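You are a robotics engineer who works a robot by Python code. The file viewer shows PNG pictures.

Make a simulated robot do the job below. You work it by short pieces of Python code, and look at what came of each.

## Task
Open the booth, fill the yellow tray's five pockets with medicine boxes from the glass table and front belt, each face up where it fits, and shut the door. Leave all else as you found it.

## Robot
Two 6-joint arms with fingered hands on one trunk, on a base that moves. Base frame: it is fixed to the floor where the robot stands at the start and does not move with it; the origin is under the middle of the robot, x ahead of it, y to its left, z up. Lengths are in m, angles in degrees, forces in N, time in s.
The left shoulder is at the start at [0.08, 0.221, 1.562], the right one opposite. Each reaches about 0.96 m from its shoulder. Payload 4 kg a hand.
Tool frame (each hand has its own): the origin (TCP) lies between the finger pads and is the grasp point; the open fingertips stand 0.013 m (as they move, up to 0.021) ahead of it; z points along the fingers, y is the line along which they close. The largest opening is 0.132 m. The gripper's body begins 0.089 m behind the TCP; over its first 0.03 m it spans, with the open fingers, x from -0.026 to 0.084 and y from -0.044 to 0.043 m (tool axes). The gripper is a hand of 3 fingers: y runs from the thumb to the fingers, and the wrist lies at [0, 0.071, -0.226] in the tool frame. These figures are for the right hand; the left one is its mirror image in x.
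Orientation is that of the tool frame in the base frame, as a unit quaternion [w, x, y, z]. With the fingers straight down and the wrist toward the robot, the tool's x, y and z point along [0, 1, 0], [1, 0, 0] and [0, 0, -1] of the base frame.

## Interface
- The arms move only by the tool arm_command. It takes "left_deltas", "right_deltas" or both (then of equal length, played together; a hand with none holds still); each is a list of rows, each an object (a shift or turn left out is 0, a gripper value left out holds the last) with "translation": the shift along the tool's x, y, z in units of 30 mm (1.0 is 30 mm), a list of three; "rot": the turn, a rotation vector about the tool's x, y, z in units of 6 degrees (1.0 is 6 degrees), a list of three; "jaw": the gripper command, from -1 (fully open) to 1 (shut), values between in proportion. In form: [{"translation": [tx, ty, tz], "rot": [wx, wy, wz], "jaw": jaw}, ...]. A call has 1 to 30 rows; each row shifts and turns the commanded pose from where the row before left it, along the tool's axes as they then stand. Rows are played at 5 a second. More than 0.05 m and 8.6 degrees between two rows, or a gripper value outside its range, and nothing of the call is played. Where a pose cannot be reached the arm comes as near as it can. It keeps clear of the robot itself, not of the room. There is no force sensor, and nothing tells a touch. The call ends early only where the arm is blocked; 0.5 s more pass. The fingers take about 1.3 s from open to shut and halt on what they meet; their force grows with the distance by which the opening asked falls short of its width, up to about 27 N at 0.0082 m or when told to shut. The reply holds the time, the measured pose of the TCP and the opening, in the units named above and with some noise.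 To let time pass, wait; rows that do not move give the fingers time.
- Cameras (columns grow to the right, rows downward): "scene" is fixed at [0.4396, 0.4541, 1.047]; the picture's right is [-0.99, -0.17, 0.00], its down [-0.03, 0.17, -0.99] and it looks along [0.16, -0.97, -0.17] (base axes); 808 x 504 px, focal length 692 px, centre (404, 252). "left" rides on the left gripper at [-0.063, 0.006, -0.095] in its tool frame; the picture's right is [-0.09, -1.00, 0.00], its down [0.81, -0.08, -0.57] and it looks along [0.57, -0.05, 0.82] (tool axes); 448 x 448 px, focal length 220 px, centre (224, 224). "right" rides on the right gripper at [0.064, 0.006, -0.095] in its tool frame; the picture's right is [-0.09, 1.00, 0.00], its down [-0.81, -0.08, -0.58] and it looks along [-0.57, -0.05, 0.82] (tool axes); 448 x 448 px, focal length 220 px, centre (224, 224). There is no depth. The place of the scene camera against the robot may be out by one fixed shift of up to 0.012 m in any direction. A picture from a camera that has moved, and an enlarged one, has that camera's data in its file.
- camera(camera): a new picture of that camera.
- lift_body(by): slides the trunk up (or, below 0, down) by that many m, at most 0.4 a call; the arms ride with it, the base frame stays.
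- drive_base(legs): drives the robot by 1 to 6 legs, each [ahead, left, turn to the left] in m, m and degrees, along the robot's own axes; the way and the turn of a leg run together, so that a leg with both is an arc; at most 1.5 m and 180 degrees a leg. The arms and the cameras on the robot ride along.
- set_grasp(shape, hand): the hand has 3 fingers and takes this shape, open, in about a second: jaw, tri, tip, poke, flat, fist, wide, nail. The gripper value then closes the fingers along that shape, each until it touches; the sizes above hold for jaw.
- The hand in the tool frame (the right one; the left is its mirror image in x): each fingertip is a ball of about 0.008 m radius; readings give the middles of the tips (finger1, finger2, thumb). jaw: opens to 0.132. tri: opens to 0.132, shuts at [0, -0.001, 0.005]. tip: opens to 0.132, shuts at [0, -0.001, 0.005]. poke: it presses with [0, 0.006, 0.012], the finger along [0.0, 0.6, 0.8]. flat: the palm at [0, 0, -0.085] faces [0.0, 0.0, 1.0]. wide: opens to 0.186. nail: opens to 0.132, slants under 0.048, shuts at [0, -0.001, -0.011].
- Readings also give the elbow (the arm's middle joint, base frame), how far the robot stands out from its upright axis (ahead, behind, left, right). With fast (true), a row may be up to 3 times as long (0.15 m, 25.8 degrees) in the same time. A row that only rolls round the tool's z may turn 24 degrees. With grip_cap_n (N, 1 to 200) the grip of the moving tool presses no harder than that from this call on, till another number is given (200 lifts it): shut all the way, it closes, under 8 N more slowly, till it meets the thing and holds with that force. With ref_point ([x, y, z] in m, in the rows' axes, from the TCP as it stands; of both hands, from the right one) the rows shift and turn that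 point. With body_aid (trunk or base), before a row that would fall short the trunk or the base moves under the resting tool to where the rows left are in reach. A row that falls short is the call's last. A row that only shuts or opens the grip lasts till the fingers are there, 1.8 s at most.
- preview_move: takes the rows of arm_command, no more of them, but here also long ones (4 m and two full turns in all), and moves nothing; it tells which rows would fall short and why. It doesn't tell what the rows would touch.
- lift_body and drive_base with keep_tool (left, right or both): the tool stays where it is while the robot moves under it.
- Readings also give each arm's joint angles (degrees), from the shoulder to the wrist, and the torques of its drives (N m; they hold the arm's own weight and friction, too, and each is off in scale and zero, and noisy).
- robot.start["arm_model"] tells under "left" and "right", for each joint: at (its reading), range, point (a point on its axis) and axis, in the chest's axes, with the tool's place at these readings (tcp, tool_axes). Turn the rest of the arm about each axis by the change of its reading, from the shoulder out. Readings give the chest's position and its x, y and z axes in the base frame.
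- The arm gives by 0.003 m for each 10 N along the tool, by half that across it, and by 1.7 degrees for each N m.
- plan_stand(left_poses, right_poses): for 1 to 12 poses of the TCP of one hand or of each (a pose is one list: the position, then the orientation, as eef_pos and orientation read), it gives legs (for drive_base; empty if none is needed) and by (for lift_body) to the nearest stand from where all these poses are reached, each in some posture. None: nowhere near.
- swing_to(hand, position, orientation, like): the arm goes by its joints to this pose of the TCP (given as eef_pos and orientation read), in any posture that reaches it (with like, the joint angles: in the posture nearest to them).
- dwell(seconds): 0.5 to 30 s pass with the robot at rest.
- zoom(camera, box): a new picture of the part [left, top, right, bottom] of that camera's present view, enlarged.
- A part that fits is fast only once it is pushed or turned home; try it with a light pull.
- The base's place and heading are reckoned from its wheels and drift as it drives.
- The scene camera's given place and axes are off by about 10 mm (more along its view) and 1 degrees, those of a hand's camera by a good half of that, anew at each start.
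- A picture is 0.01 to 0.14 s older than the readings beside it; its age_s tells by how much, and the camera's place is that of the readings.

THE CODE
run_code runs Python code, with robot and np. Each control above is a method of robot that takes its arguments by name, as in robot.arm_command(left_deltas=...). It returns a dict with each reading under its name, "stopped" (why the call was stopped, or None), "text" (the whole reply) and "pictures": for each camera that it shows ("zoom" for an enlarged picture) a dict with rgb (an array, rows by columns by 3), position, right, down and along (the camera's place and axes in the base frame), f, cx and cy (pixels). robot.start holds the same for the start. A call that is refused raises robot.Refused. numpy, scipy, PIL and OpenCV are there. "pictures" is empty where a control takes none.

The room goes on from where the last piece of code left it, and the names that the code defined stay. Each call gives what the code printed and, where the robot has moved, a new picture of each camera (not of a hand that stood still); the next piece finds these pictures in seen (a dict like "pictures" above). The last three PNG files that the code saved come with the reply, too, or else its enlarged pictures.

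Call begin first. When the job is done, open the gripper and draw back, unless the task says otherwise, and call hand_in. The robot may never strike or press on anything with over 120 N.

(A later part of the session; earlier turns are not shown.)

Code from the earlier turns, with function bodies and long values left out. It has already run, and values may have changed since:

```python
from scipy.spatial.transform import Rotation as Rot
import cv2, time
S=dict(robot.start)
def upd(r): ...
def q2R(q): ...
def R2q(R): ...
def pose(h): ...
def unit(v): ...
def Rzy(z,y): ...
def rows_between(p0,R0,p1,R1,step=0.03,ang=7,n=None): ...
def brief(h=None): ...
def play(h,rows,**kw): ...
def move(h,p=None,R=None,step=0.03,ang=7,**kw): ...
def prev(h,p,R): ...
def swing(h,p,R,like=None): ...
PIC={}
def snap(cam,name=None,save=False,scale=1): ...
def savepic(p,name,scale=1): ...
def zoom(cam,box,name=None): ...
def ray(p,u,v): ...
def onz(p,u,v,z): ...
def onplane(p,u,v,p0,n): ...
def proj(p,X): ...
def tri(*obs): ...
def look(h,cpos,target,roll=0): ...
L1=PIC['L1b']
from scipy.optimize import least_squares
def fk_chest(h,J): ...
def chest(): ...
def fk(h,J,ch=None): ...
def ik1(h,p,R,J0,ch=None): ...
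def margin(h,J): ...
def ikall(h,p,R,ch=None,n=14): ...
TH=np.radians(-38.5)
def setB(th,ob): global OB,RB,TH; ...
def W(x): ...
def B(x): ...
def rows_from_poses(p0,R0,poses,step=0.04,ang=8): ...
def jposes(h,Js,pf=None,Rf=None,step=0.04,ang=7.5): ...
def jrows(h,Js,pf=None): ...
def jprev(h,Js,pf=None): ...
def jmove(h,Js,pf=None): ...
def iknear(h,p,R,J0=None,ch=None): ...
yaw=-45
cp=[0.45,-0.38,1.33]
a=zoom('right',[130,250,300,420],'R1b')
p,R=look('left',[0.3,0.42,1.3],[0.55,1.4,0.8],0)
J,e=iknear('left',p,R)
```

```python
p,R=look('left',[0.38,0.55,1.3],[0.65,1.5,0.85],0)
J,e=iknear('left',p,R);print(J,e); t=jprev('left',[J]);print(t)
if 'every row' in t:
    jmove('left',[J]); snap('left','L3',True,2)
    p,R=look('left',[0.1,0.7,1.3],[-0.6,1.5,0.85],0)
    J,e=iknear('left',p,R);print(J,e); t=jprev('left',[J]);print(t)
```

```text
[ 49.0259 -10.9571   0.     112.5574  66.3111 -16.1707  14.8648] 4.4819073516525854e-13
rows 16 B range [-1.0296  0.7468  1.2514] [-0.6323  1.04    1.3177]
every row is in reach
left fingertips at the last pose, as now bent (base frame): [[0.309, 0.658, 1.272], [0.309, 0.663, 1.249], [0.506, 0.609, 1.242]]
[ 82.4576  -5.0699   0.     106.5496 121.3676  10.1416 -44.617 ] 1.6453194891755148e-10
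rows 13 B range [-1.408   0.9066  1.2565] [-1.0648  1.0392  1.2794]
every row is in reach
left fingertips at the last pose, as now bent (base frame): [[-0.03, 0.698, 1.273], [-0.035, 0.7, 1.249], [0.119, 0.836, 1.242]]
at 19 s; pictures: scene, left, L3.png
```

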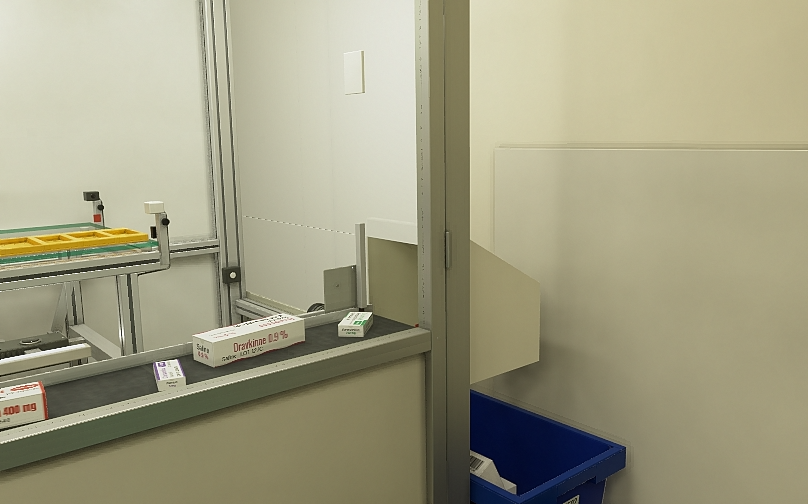

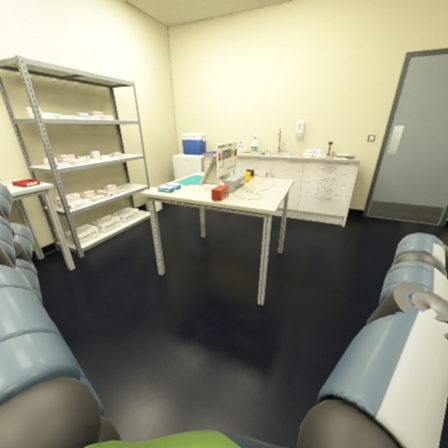

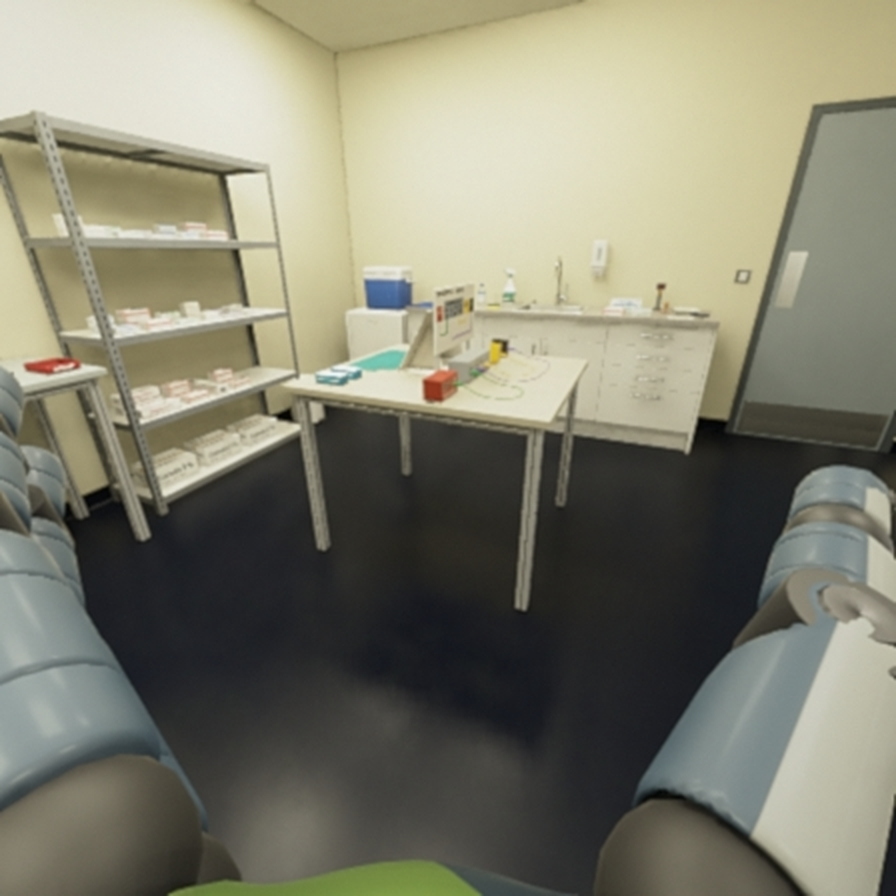

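```python
L3=PIC['L3']
for u,v in((522,608),(323,548),(143,540),(163,510)): print(B(onz(L3,u/2,v/2,0)))
jmove('left',[J]); snap('left','L4',True,2); brief()
```

```text
[-1.2345  2.2811  0.    ]
[-2.2037  2.2914  0.    ]
[-3.0564  2.0024  0.    ]
[-3.2189  2.2287  0.    ]
left pos [0.0336, 0.7773, 1.2535] q [0.288, -0.558, 0.287, 0.723] open 0.1858 J [82.5, -5.5, 0.0, 106.5, 120.9, 9.9, -44.1] elb [0.0798, 0.2235, 1.1863]
right pos [0.5276, -0.455, 1.2962] q [0.338, 0.565, -0.206, 0.724] open 0.1861 J [28.1, -15.9, 0.0, 120.5, 79.3, -23.6, 1.3] elb [0.0242, -0.1915, 1.191]
t 21.7 base [0.0004, 0.0003, -0.1] chest [0.0009, 0.0009, 1.5615] stopped None
at 22 s; pictures: scene, left, L4.png
```

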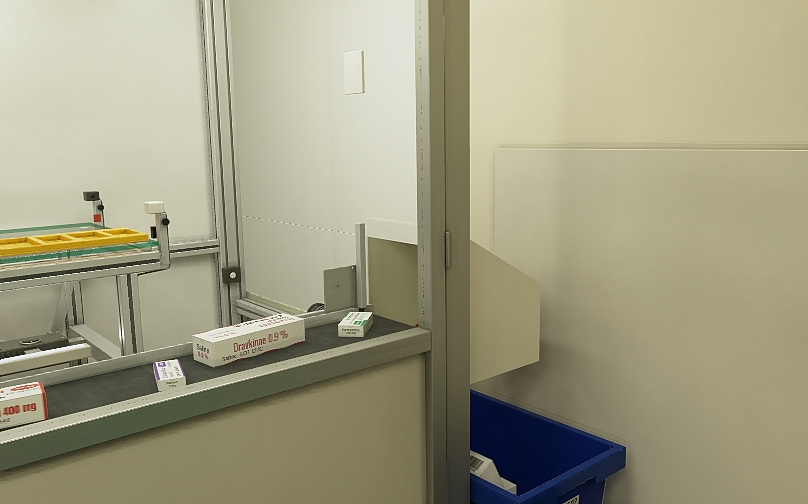

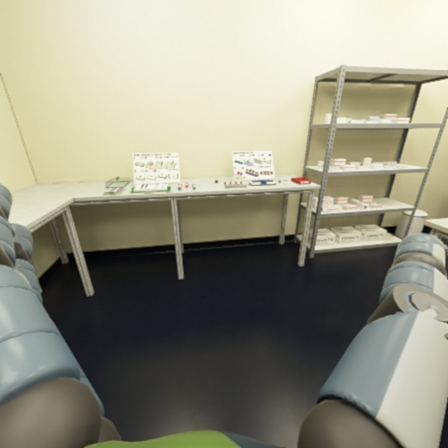

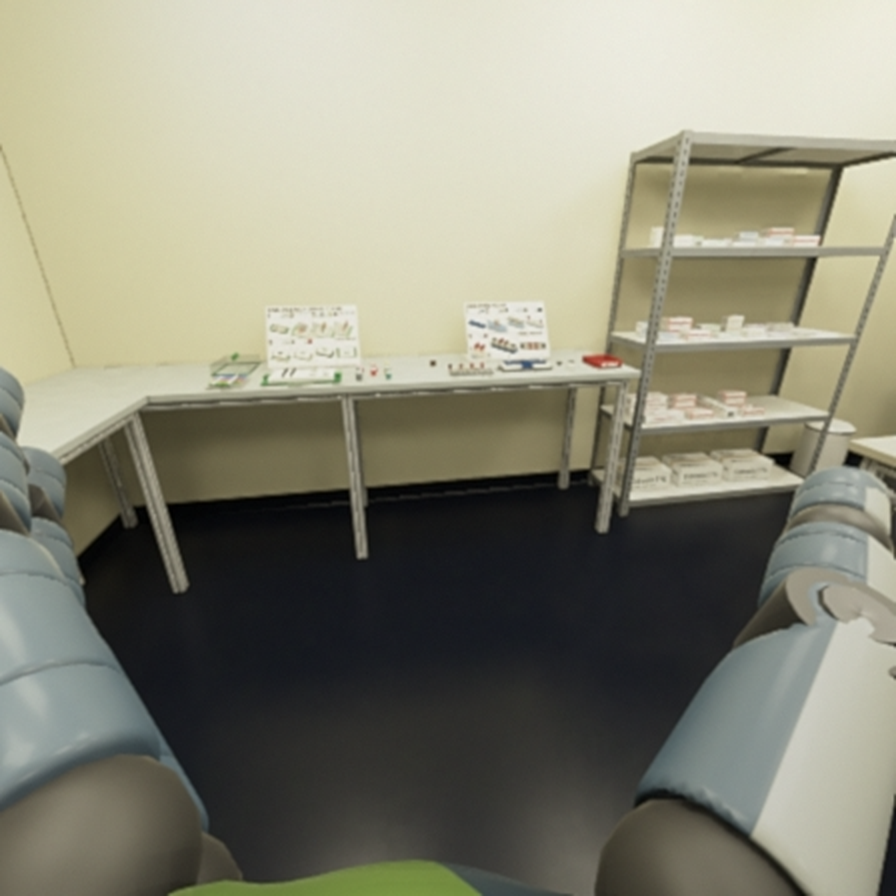

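```python
JL_park=[10,-12,0,118,80,-25,0]
t=jprev('left',[JL_park]);print(t)
if 'every row' in t: jmove('left',[JL_park])
def baseB():
    x,y,hd=S['robot x, y, heading']; b=B([x,y,0]); return np.array([b[0],b[1],hd-np.degrees(TH)])
def drive(legs,**kw):
    r=upd(robot.drive_base(legs=[[float(a) for a in l] for l in legs],**kw))
    if r['stopped']: print('STOPPED',r['stopped'])
    print('baseB',baseB()); return r
def goB(X,Y,hd=None,**kw):
    # turn first, then straight
    b=baseB()
    if hd is not None and abs(hd-b[2])>0.5: drive([[0,0,hd-b[2]]],**kw); b=baseB()
    d=Rot.from_euler('z',-b[2],degrees=True).apply([X-b[0],Y-b[1],0])
    if np.linalg.norm(d)>0.003: return drive([[d[0],d[1],0]],**kw)
print(baseB())
goB(-0.95,0.6)
goB(-0.95,1.25,0)
brief()
```

```text
rows 21 B range [-1.3769  0.8878  1.2601] [-0.6681  1.0412  1.3141]
every row is in reach
left fingertips at the last pose, as now bent (base frame): [[0.542, 0.388, 1.328], [0.548, 0.393, 1.306], [0.638, 0.209, 1.299]]
[-0.9491  0.2766 38.4   ]
baseB [-0.9531  0.6011 38.3   ]
baseB [-0.9532  0.6039 -0.8   ]
baseB [-0.9523  1.2716 -0.2   ]
left pos [1.279, 0.642, 1.3157] q [0.808, 0.092, 0.579, -0.053] open 0.1858 J [10.4, -11.6, 0.0, 118.6, 79.0, -25.3, 1.4] elb [0.7833, 0.9204, 1.1856]
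right pos [0.7452, 0.0958, 1.2953] q [0.558, 0.465, -0.382, 0.572] open 0.1861 J [28.2, -16.0, 0.0, 120.5, 79.3, -23.7, 1.3] elb [0.5159, 0.6208, 1.192]
t 36.0 base [0.6173, 0.781, -38.7] chest [0.6181, 0.7789, 1.5612] stopped None
at 36 s; pictures: scene, right, left
```

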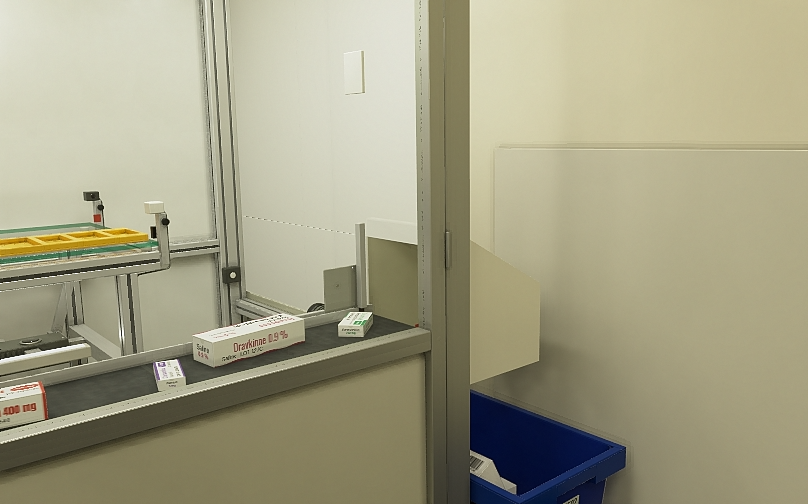

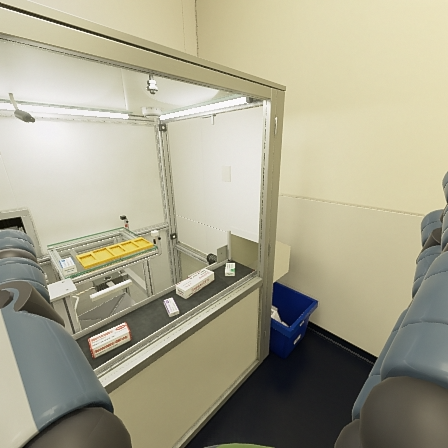

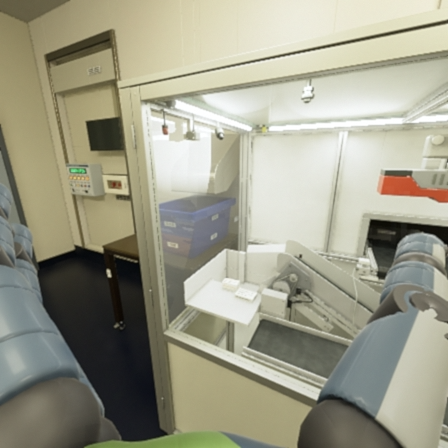

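```python
PIC['R2']=seen['right'];PIC['L5']=seen['left']
a=zoom('left',[60,135,140,215]);savepic(a,'a',2)
def lookB(h,c,t,roll=0): return look(h,W(c),W(t),roll)
def goto(h,p,R,J0=None,check=True):
    J,e=iknear(h,p,R,J0)
    if e>0.002: print('IK fail',J,e); return False
    t=jprev(h,[J],p)
    if 'every row' not in t: print(J,t); return False
    jmove(h,[J],p); move(h,p,R); return True
p,R=lookB('right',[-0.40,0.85,1.25],[0,0.99,1.2])
goto('right',p,R); snap('right','R3',True,2)
a=zoom('right',[150,0,330,180],'R3z');savepic(a,'b',2)
```

```text
rows 12 B range [-0.3993  0.8219  1.2035] [-0.2818  0.8907  1.2749]
at 39 s; pictures: scene, right, a.png, R3.png, b.png
```

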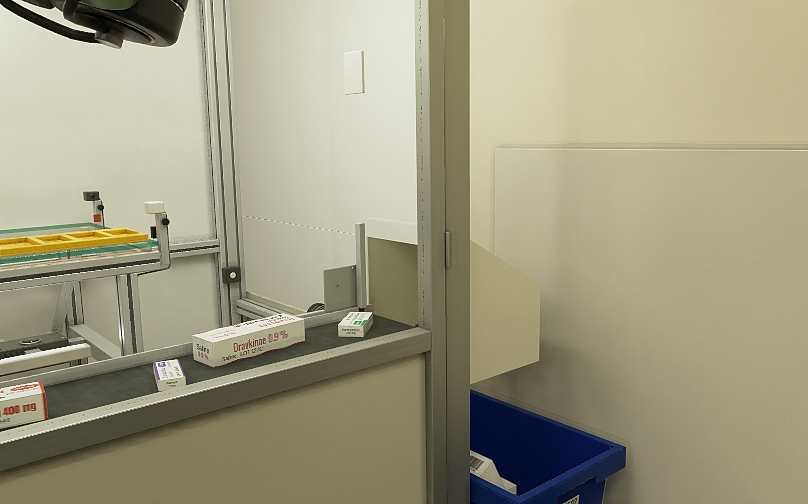

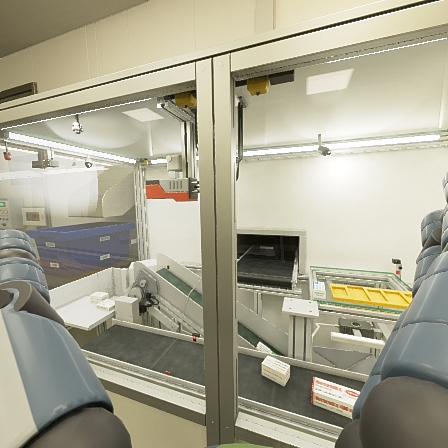

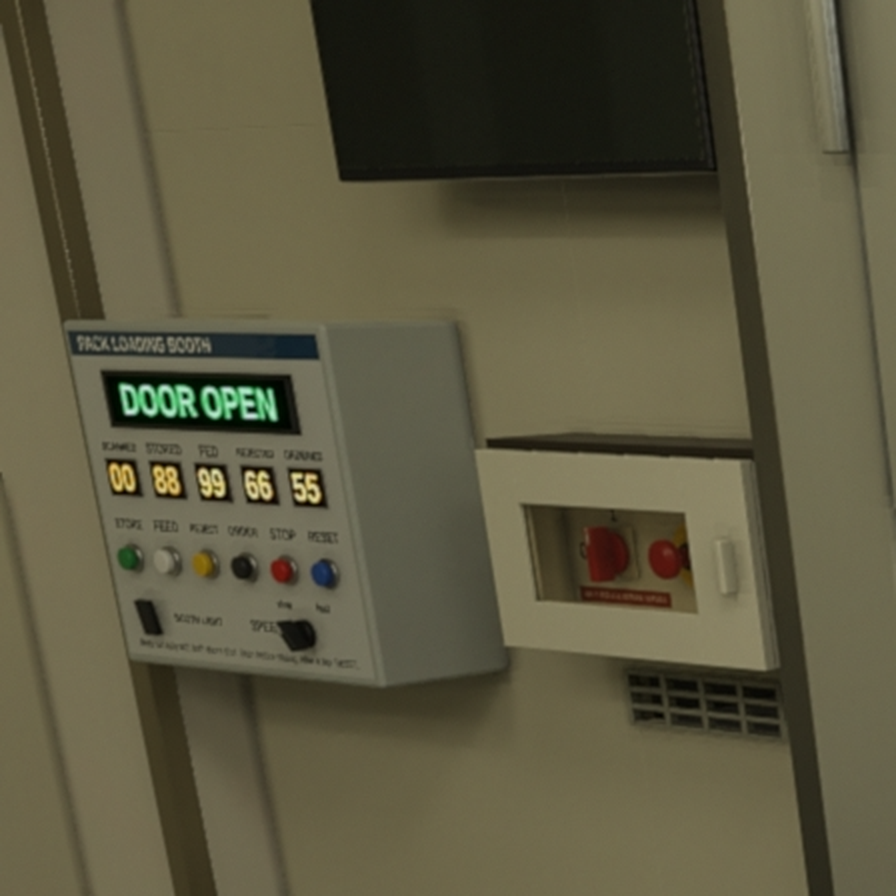

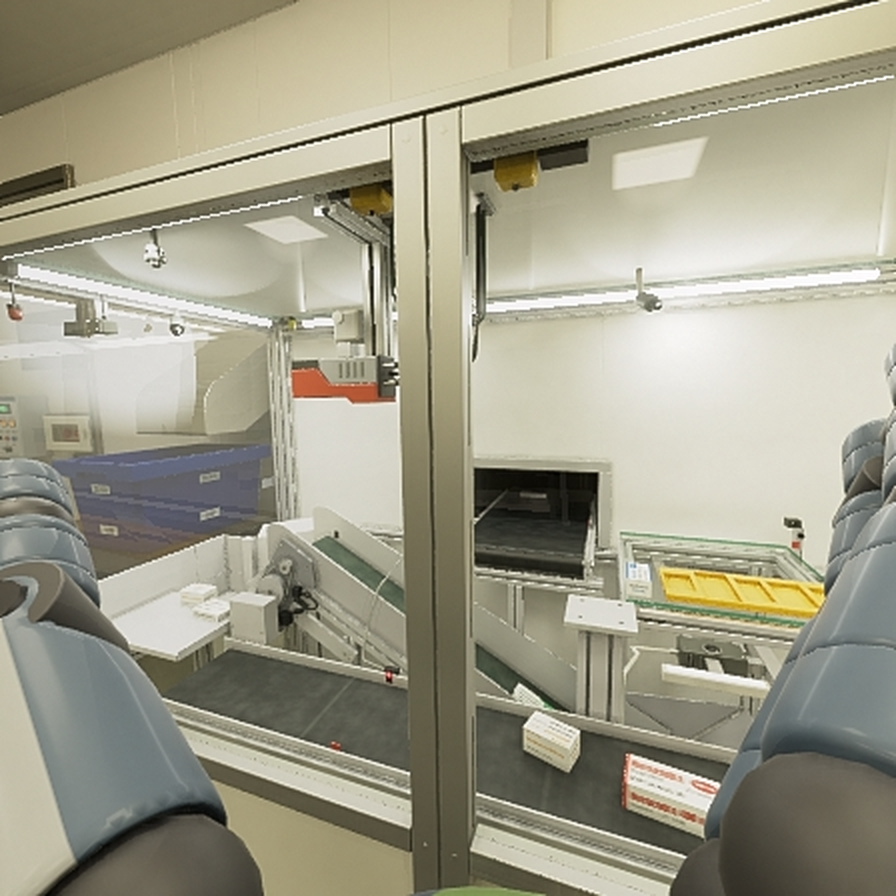

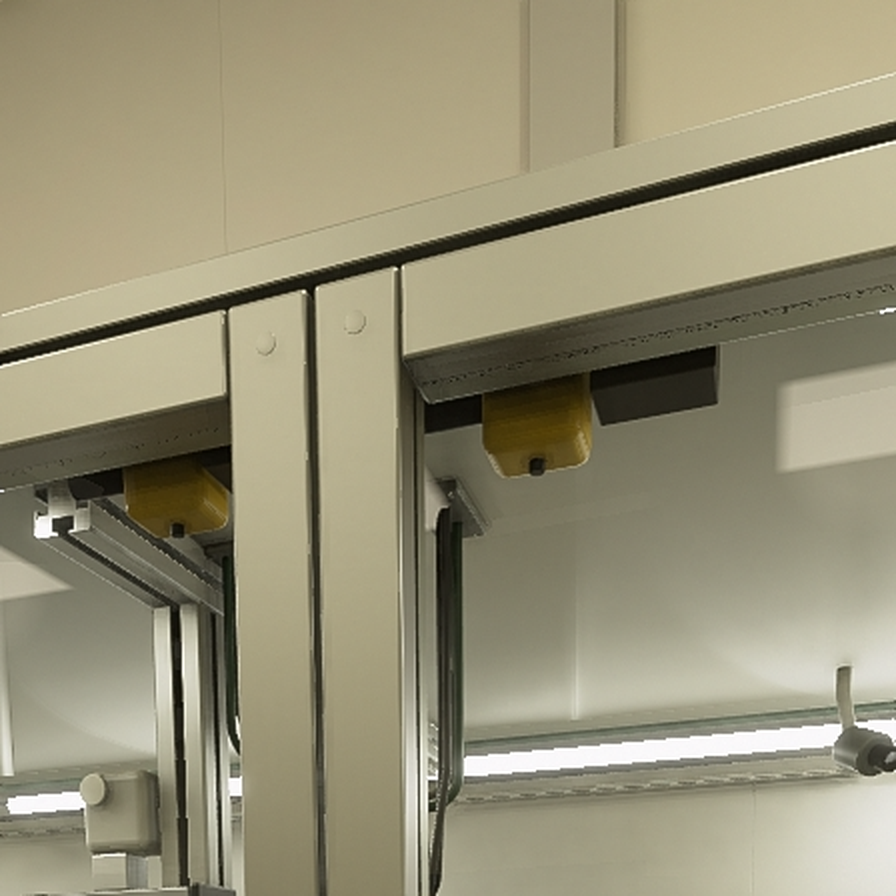

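```python
X,e=tri((PIC['L5'],78,172),(PIC['R3'],3,205)); print(B(X),e); PANEL=B(X)
X,e=tri((PIC['L5'],78,172),(PIC['L2'],168,178)); print(B(X),e)
R3=PIC['R3'];R1=PIC['R1'];R2=PIC['R2']
X,e=tri((R3,425/2,115/2),(L1,243/2,176/2)); print('meet top',B(X),e)
X,e=tri((R3,425/2,115/2),(PIC['L2'],639/2,214/2)); print('meet top',B(X),e)
X,e=tri((R1,706/2,190/2),(R2,274,126)); print('hinge top',B(X),e)
p,R=lookB('right',[-0.42,1.25,1.28],[0.4,2.3,1.15])
print(goto('right',p,R)); brief()
```

```text
[1.2927 4.3733 1.1674] [0.0018 0.0018]
[0.8116 3.5859 1.2185] [0.0006 0.0006]
meet top [0.0789 1.0323 1.5472] [0.0106 0.0106]
meet top [0.0915 1.0441 1.5584] [0.0042 0.0042]
hinge top [ 0.1181 -0.0612  1.4284] [0.0036 0.0036]
rows 14 B range [-0.3496  0.9235  1.242 ] [-0.2696  1.3405  1.2722]
True
left pos [1.2804, 0.6436, 1.314] q [0.808, 0.091, 0.579, -0.054] open 0.1858 J [10.5, -11.7, 0.0, 118.7, 79.1, -25.3, 1.3] elb [0.7844, 0.9228, 1.1841]
right pos [1.1315, 0.4601, 1.2726] q [-0.061, 0.495, 0.083, 0.863] open 0.1861 J [-11.1, 12.7, 0.0, 77.4, 109.2, -84.1, -26.1] elb [0.6516, 0.5016, 1.2044]
t 43.8 base [0.6174, 0.7811, -38.7] chest [0.6214, 0.7791, 1.5616] stopped None
at 44 s; pictures: scene, right
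```

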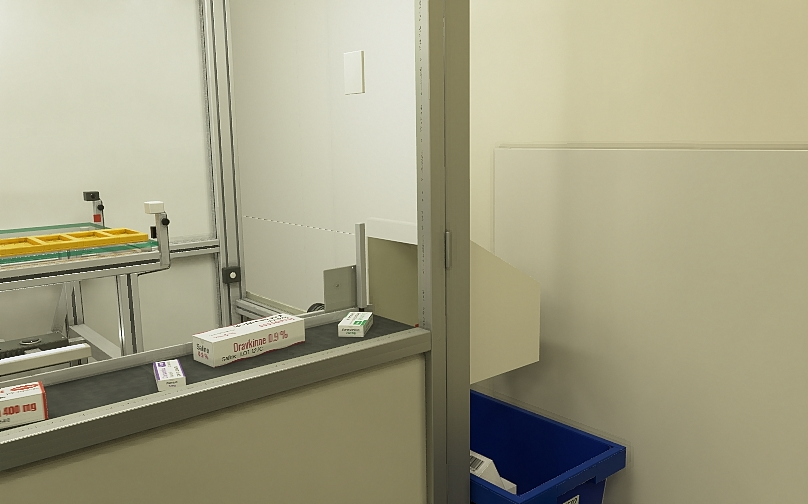

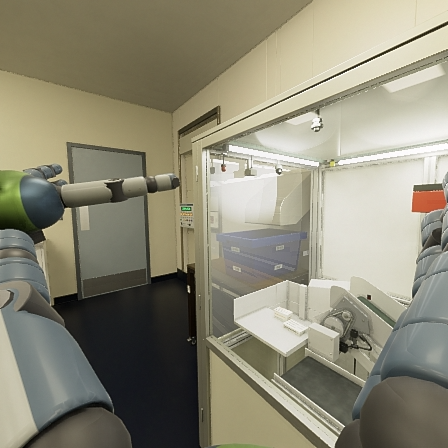

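```python
JR_park=[10,-12,0,118,90,-25,0]
t=jprev('right',[JR_park]);print(t)
if 'every row' in t: jmove('right',[JR_park])
print(S['stands out'])
goB(-0.95,1.27,65)
goB(-0.62,1.6)
goB(-0.52,2.45)
print(S['stands out'])
```

```text
rows 13 B range [-0.3508  0.9699  1.2623] [-0.2955  1.3197  1.3096]
every row is in reach
right fingertips at the last pose, as now bent (base frame): [[0.802, 0.137, 1.309], [0.806, 0.132, 1.286], [0.985, 0.229, 1.311]]
[0.65, 0.29, 0.406, 0.404]
baseB [-0.9467  1.2744 64.    ]
baseB [-0.9552  1.2674 64.    ]
baseB [-0.6156  1.6051 64.2   ]
baseB [-0.5049  2.491  64.3   ]
[0.651, 0.29, 0.407, 0.403]
at 60 s; pictures: scene, right, left
```

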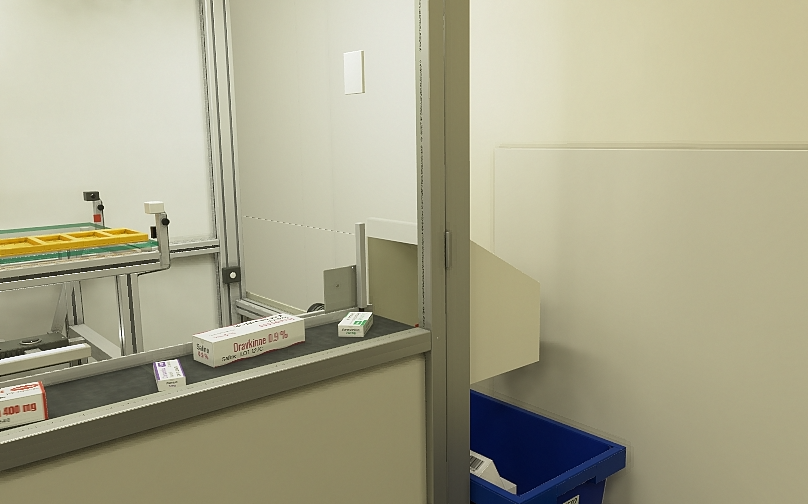

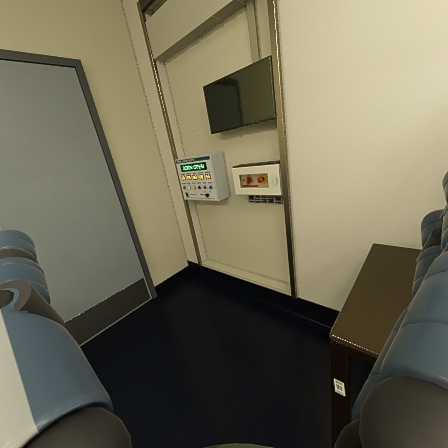

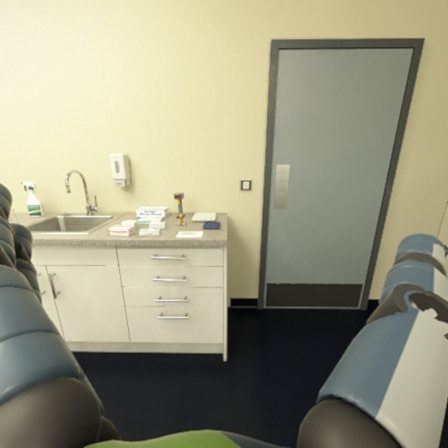

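```python
a=zoom('right',[165,145,230,210]);savepic(a,'a',2)
a=zoom('right',[225,145,290,210]);savepic(a,'b',2)
```

```text
at 60 s; pictures: a.png, b.png
```

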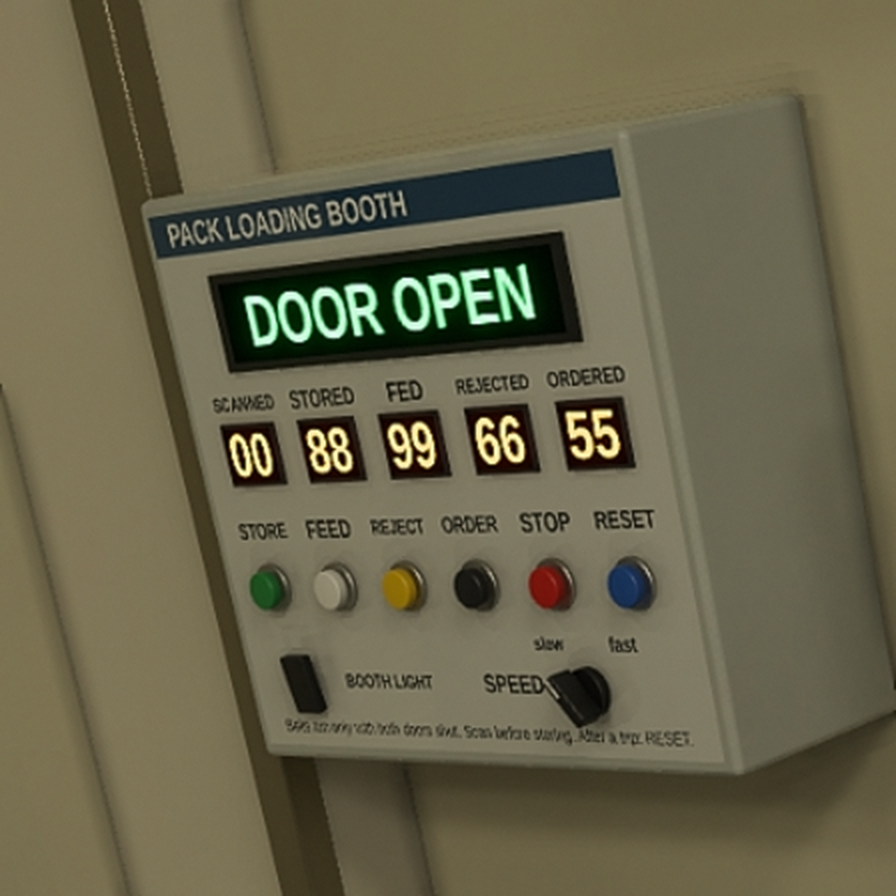

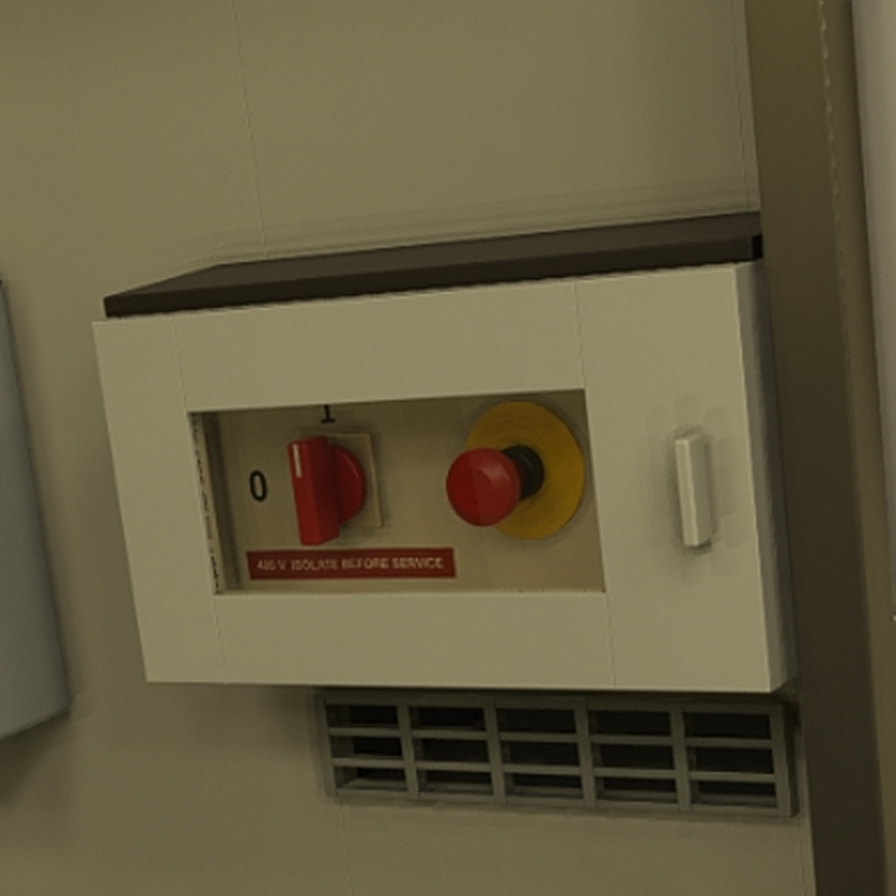

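```python
goB(-0.62,1.6)
goB(-0.95,1.25)
goB(-0.95,1.25,0)
brief()
p,R=lookB('right',[-0.42,0.80,1.05],[0.05,0.9,0.72])
print(goto('right',p,R)); snap('right','R4',True,2);None
```

```text
baseB [-0.6247  1.5717 64.3   ]
baseB [-0.9541  1.2376 64.5   ]
baseB [-0.9552  1.2354 -0.3   ]
baseB [-0.9481  1.2461 -0.3   ]
left pos [1.2665, 0.6265, 1.313] q [0.808, 0.093, 0.579, -0.054] open 0.1858 J [10.4, -11.6, 0.0, 118.5, 79.1, -25.3, 1.3] elb [0.7718, 0.9037, 1.1856]
right pos [0.8827, 0.1494, 1.3086] q [0.398, 0.503, -0.339, 0.688] open 0.1861 J [10.5, -11.9, 0.0, 117.9, 89.8, -25.6, 0.2] elb [0.5006, 0.5711, 1.1866]
t 72.7 base [0.6047, 0.7584, -38.8] chest [0.608, 0.7628, 1.5611] stopped None
IK fail [ 43.413   33.8141   0.      12.1202  84.0097 -90.3949 -48.1118] 0.016182949251101877
False
at 73 s; pictures: scene, right, left, R4.png
```

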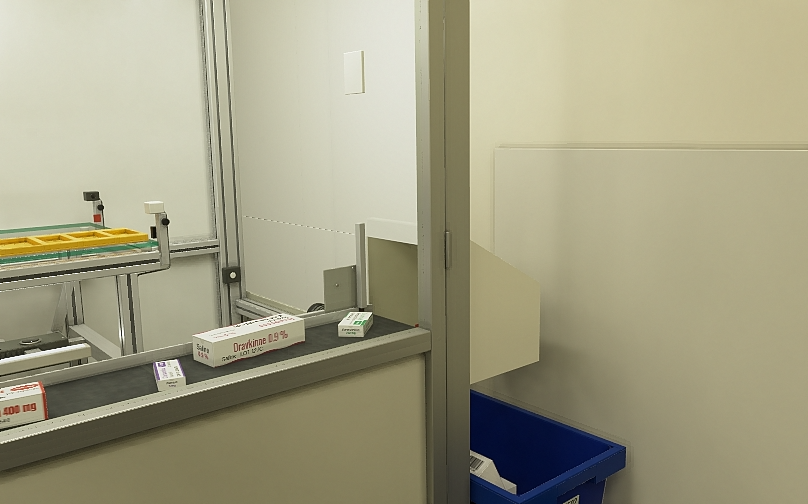

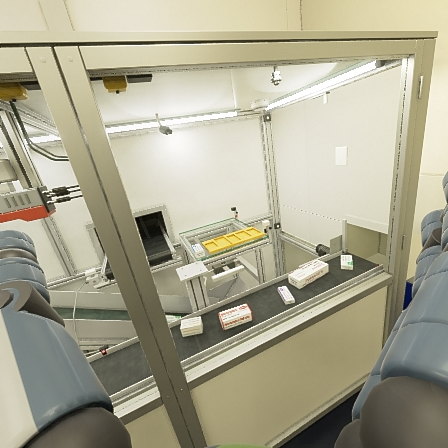

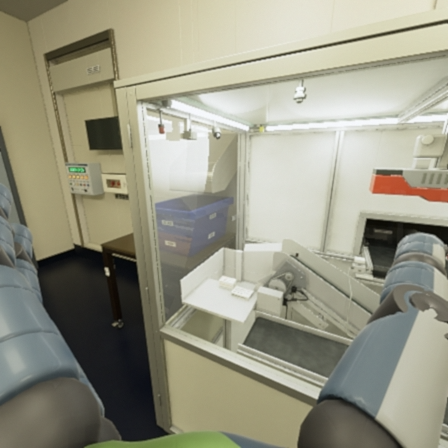

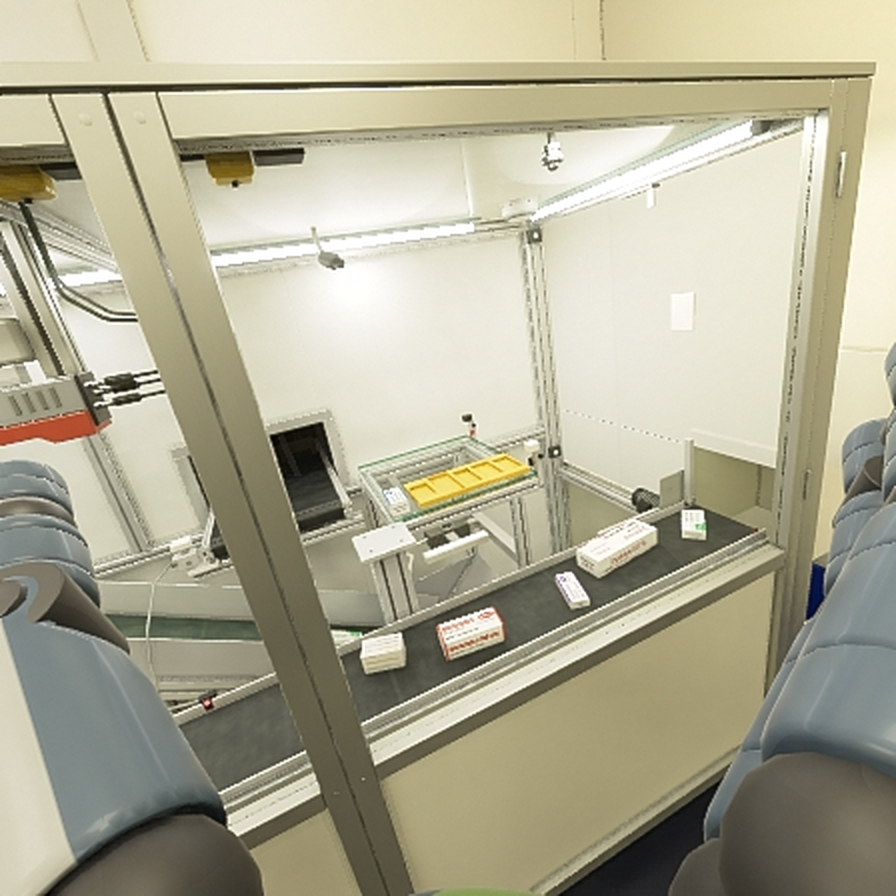

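```python
def lift(by,**kw):
    r=upd(robot.lift_body(by=float(by),**kw))
    if r['stopped']: print('STOPPED',r['stopped'])
    return r
lift(-0.35)
p,R=lookB('right',[-0.30,0.80,0.95],[0.05,0.95,0.72])
print(goto('right',p,R)); snap('right','R5',True,2)
p,R=lookB('right',[-0.26,1.10,0.90],[0.05,0.95,0.72])
print(goto('right',p,R)); snap('right','R6',True,2);brief()
```

```text
rows 9 B range [-0.3238  0.8396  0.8763] [-0.1987  0.941   0.9402]
True
rows 10 B range [-0.1865  0.8621  0.8498] [-0.1267  1.0551  0.8944]
True
left pos [1.2643, 0.6264, 0.9639] q [0.809, 0.093, 0.578, -0.054] open 0.1858 J [10.5, -11.7, 0.0, 118.5, 79.5, -25.3, 0.8] elb [0.7677, 0.9031, 0.838]
right pos [1.098, 0.123, 0.849] q [0.429, 0.575, -0.323, 0.617] open 0.1861 J [-7.6, 14.9, 0.0, 76.0, 102.3, -7.0, -21.1] elb [0.6397, 0.4725, 0.8612]
t 84.6 base [0.6046, 0.7584, -38.8] chest [0.6053, 0.7618, 1.2121] stopped None
at 85 s; pictures: scene, right, left, R5.png, R6.png
```

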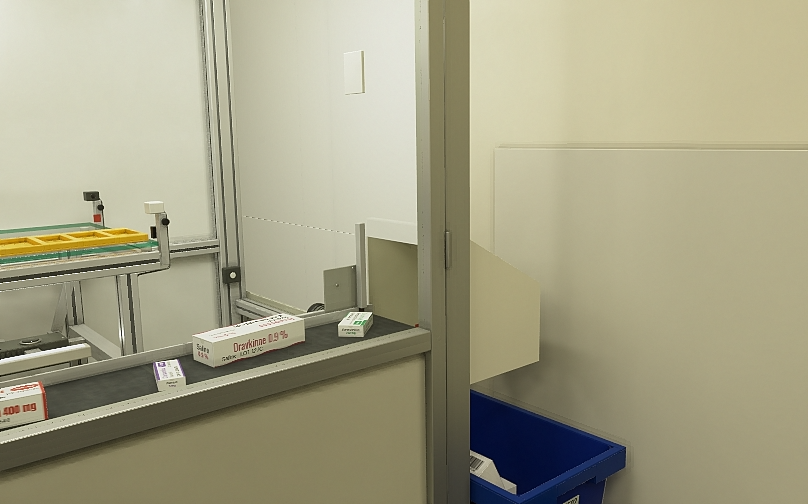

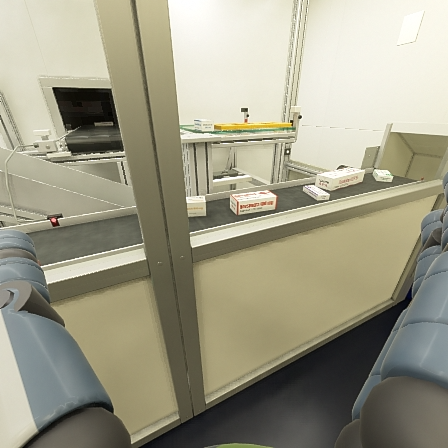

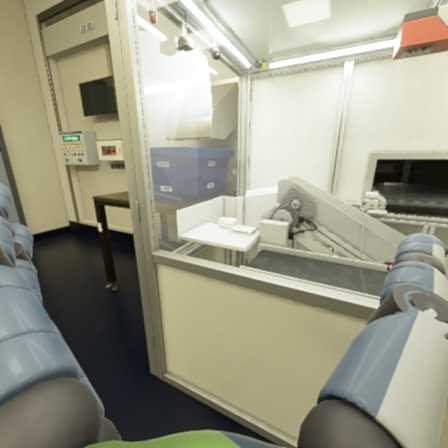

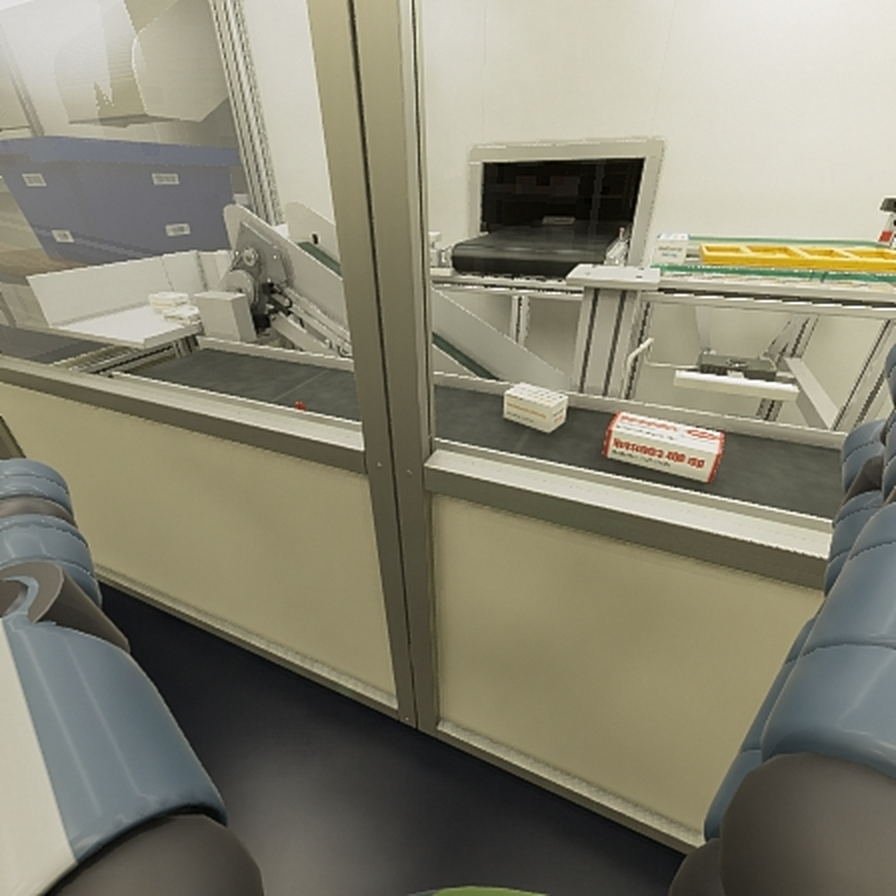

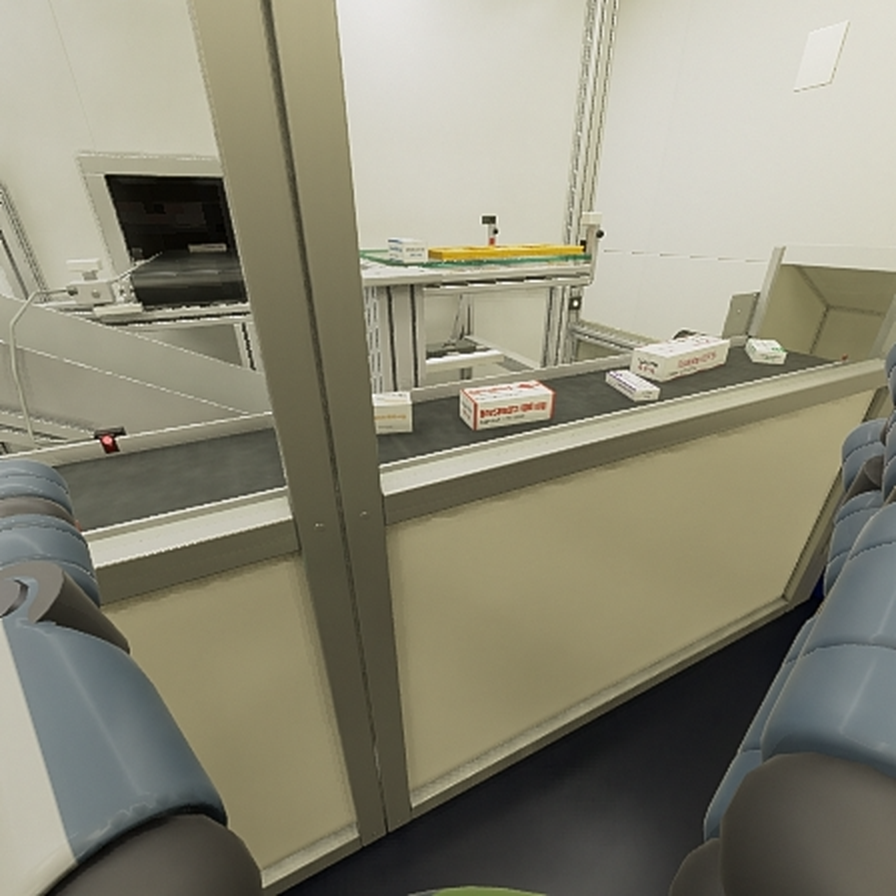

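```python
R4,R5,R6=PIC['R4'],PIC['R5'],PIC['R6']
def T(*o): 
    X,e=tri(*[(p,u/2,v/2) for p,u,v in o]); return B(X),e
print('screw R',T((R5,409,472),(R6,364,514),(R4,363,779)))
print('screw L',T((R5,380,465),(R6,319,525),(R4,335,793)))
print('rail top corner',T((R5,425,466),(R6,384,496),(R4,376,765)))
print('rail bot corner',T((R5,426,489),(R6,386,525),(R4,381,779)))
print('bottom meet',T((R5,417,728),(R6,387,833)))
print('rail right end top',T((R6,887,372),(R4,783,553)))
print('card TR',T((R6,849,21),(R4,695,292)))
a=zoom('right',[150,210,240,300],'R6z');savepic(a,'a',2)
```

```text
screw R (array([0.087 , 1.0199, 0.6476]), array([0.0026, 0.0027, 0.0038]))
screw L (array([0.0896, 1.0631, 0.6459]), array([0.0026, 0.0021, 0.0034]))
rail top corner (array([0.0875, 0.9972, 0.6616]), array([0.0025, 0.0041, 0.0052]))
rail bot corner (array([0.0883, 0.997 , 0.6268]), array([0.0029, 0.0044, 0.0058]))
bottom meet (array([0.0915, 1.0389, 0.027 ]), array([0.004, 0.004]))
rail right end top (array([ 0.1104, -0.0232,  0.6364]), array([0.0057, 0.0057]))
card TR (array([ 0.4373, -0.1064,  1.2419]), array([0.0042, 0.0042]))
at 85 s; pictures: a.png
```

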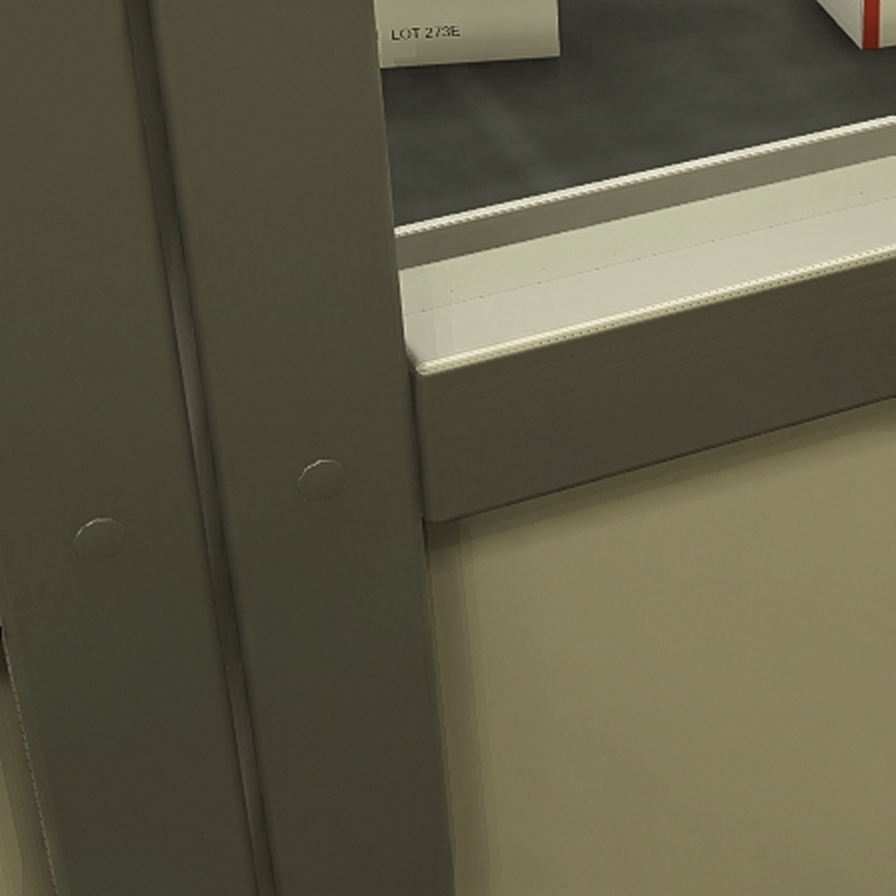

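```python
CV=[R5,R6]
views=[([-0.25,0.95,1.05],[0.35,0.6,0.72],40),([-0.30,0.80,1.0],[0.35,0.7,0.75],70),([-0.33,0.72,1.10],[0.35,0.7,0.75],20),([-0.28,0.78,0.92],[0.35,0.65,0.72],-35),([-0.30,0.85,1.10],[0.35,0.6,0.72],-65),([-0.28,0.92,1.0],[0.35,0.45,0.72],-10)]
for c,t,ro in views:
    p,R=lookB('right',c,t,ro)
    if goto('right',p,R):
        upd(robot.dwell(seconds=0.5))
        CV.append(snap('right')); CV.append(zoom('right',[112,90,336,314]))
print(len(CV))
def feats(p,h='right',sc=2):
    g=cv2.cvtColor(np.asarray(p['rgb']).astype(np.uint8),cv2.COLOR_RGB2GRAY)
    g=cv2.resize(g,None,fx=sc,fy=sc,interpolation=cv2.INTER_CUBIC)
    k,d=cv2.SIFT_create(nfeatures=3000,contrastThreshold=0.02).detectAndCompute(g,None)
    uv=(np.array([x.pt for x in k])+0.5-0.25)/sc
    xy=(uv-[p['cx'],p['cy']])/p['f']
    return xy,d
def camRt(p): return np.column_stack([p['right'],p['down'],p['along']]),np.array(p['position'],float)
def corrRt(p,c):
    R,t=camRt(p); return R@Rot.from_rotvec(c[:3]).as_matrix(), t+R@c[3:6]
def epi(pa,pb,xa,xb,c):
    Ra,ta=corrRt(pa,c);Rb,tb=corrRt(pb,c)
    s=1+(c[6] if len(c)>6 else 0)
    da=np.c_[xa*s,np.ones(len(xa))]@Ra.T; db=np.c_[xb*s,np.ones(len(xb))]@Rb.T
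    da/=np.linalg.norm(da,axis=1)[:,None];db/=np.linalg.norm(db,axis=1)[:,None]
    b=unit(tb-ta); na=np.cross(b,da);nb=np.cross(b,db)
    return np.sum(na*db,1)/np.sqrt(np.sum(na**2,1)+np.sum(nb**2,1))
def matchall(V,c0=np.zeros(6),tol=0.02):
    F=[feats(p) for p in V];M=[]
    bf=cv2.BFMatcher()
    for i in range(len(V)):
        for j in range(i+1,len(V)):
            if np.linalg.norm(V[i]['position']-V[j]['position'])<0.03: continue
            m=[a for a,b in bf.knnMatch(F[i][1],F[j][1],k=2) if a.distance<0.72*b.distance]
            if len(m)<5: continue
            xa=F[i][0][[a.queryIdx for a in m]];xb=F[j][0][[a.trainIdx for a in m]]
            ok=(np.abs(epi(V[i],V[j],xa,xb,c0))<tol)&(np.linalg.norm(xa-xb,axis=1)>0.01)
            if ok.sum()>=5: M.append((V[i],V[j],xa[ok],xb[ok]))
    return M
def calib(M,n=6,fs=0.001):
    def f(c): return np.concatenate([epi(*m,c) for m in M])
    s=least_squares(f,np.zeros(n),loss='cauchy',f_scale=0.004)
    s=least_squares(f,s.x,loss='cauchy',f_scale=fs)
    r=f(s.x); print('n',len(r),'med before',np.median(np.abs(f(np.zeros(n)))),'after',np.median(np.abs(r)),'rot deg',np.degrees(s.x[:3]),'t mm',s.x[3:6]*1000,s.x[6:])
    return s.x
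M=matchall(CV); print(len(M))
cR=calib(M); calib(M,7); calib(M[::2]); calib(M[1::2])
```

```text
rows 7 B range [-0.1604  0.8954  0.8693] [-0.1516  1.0289  1.0031]
rows 9 B range [-0.1939  0.7805  0.9604] [-0.1661  0.8782  0.9985]
rows 12 B range [-0.2265  0.7011  0.9294] [-0.1949  0.7565  1.0503]
rows 9 B range [-0.2162  0.7096  0.8884] [-0.1708  0.7597  1.0329]
rows 6 B range [-0.2042  0.7781  0.9203] [-0.1702  0.817   1.0461]
rows 11 B range [-0.1919  0.8277  0.9646] [-0.1594  0.8601  1.0425]
14
84
n 5757 med before 0.003465013662229133 after 0.0011428543032341728 rot deg [0.2448 0.2703 1.0688] t mm [-0.2331  4.3851 -0.1297] []
n 5757 med before 0.003465013662229133 after 0.001139393603975622 rot deg [0.2461 0.2689 1.0684] t mm [-0.2194  4.4044 -0.6559] [-0.0008]
n 2625 med before 0.0034224639754390036 after 0.0011985583999696522 rot deg [0.2627 0.3044 1.0471] t mm [-0.7237  4.7785 -0.0858] []
n 3132 med before 0.0034858809944246 after 0.0010882729118128348 rot deg [0.2449 0.246  1.0833] t mm [ 0.0822  4.3513 -0.1307] []
at 107 s; pictures: scene, right, 110_zoom.png, 116_zoom.png, 122_zoom.png
```

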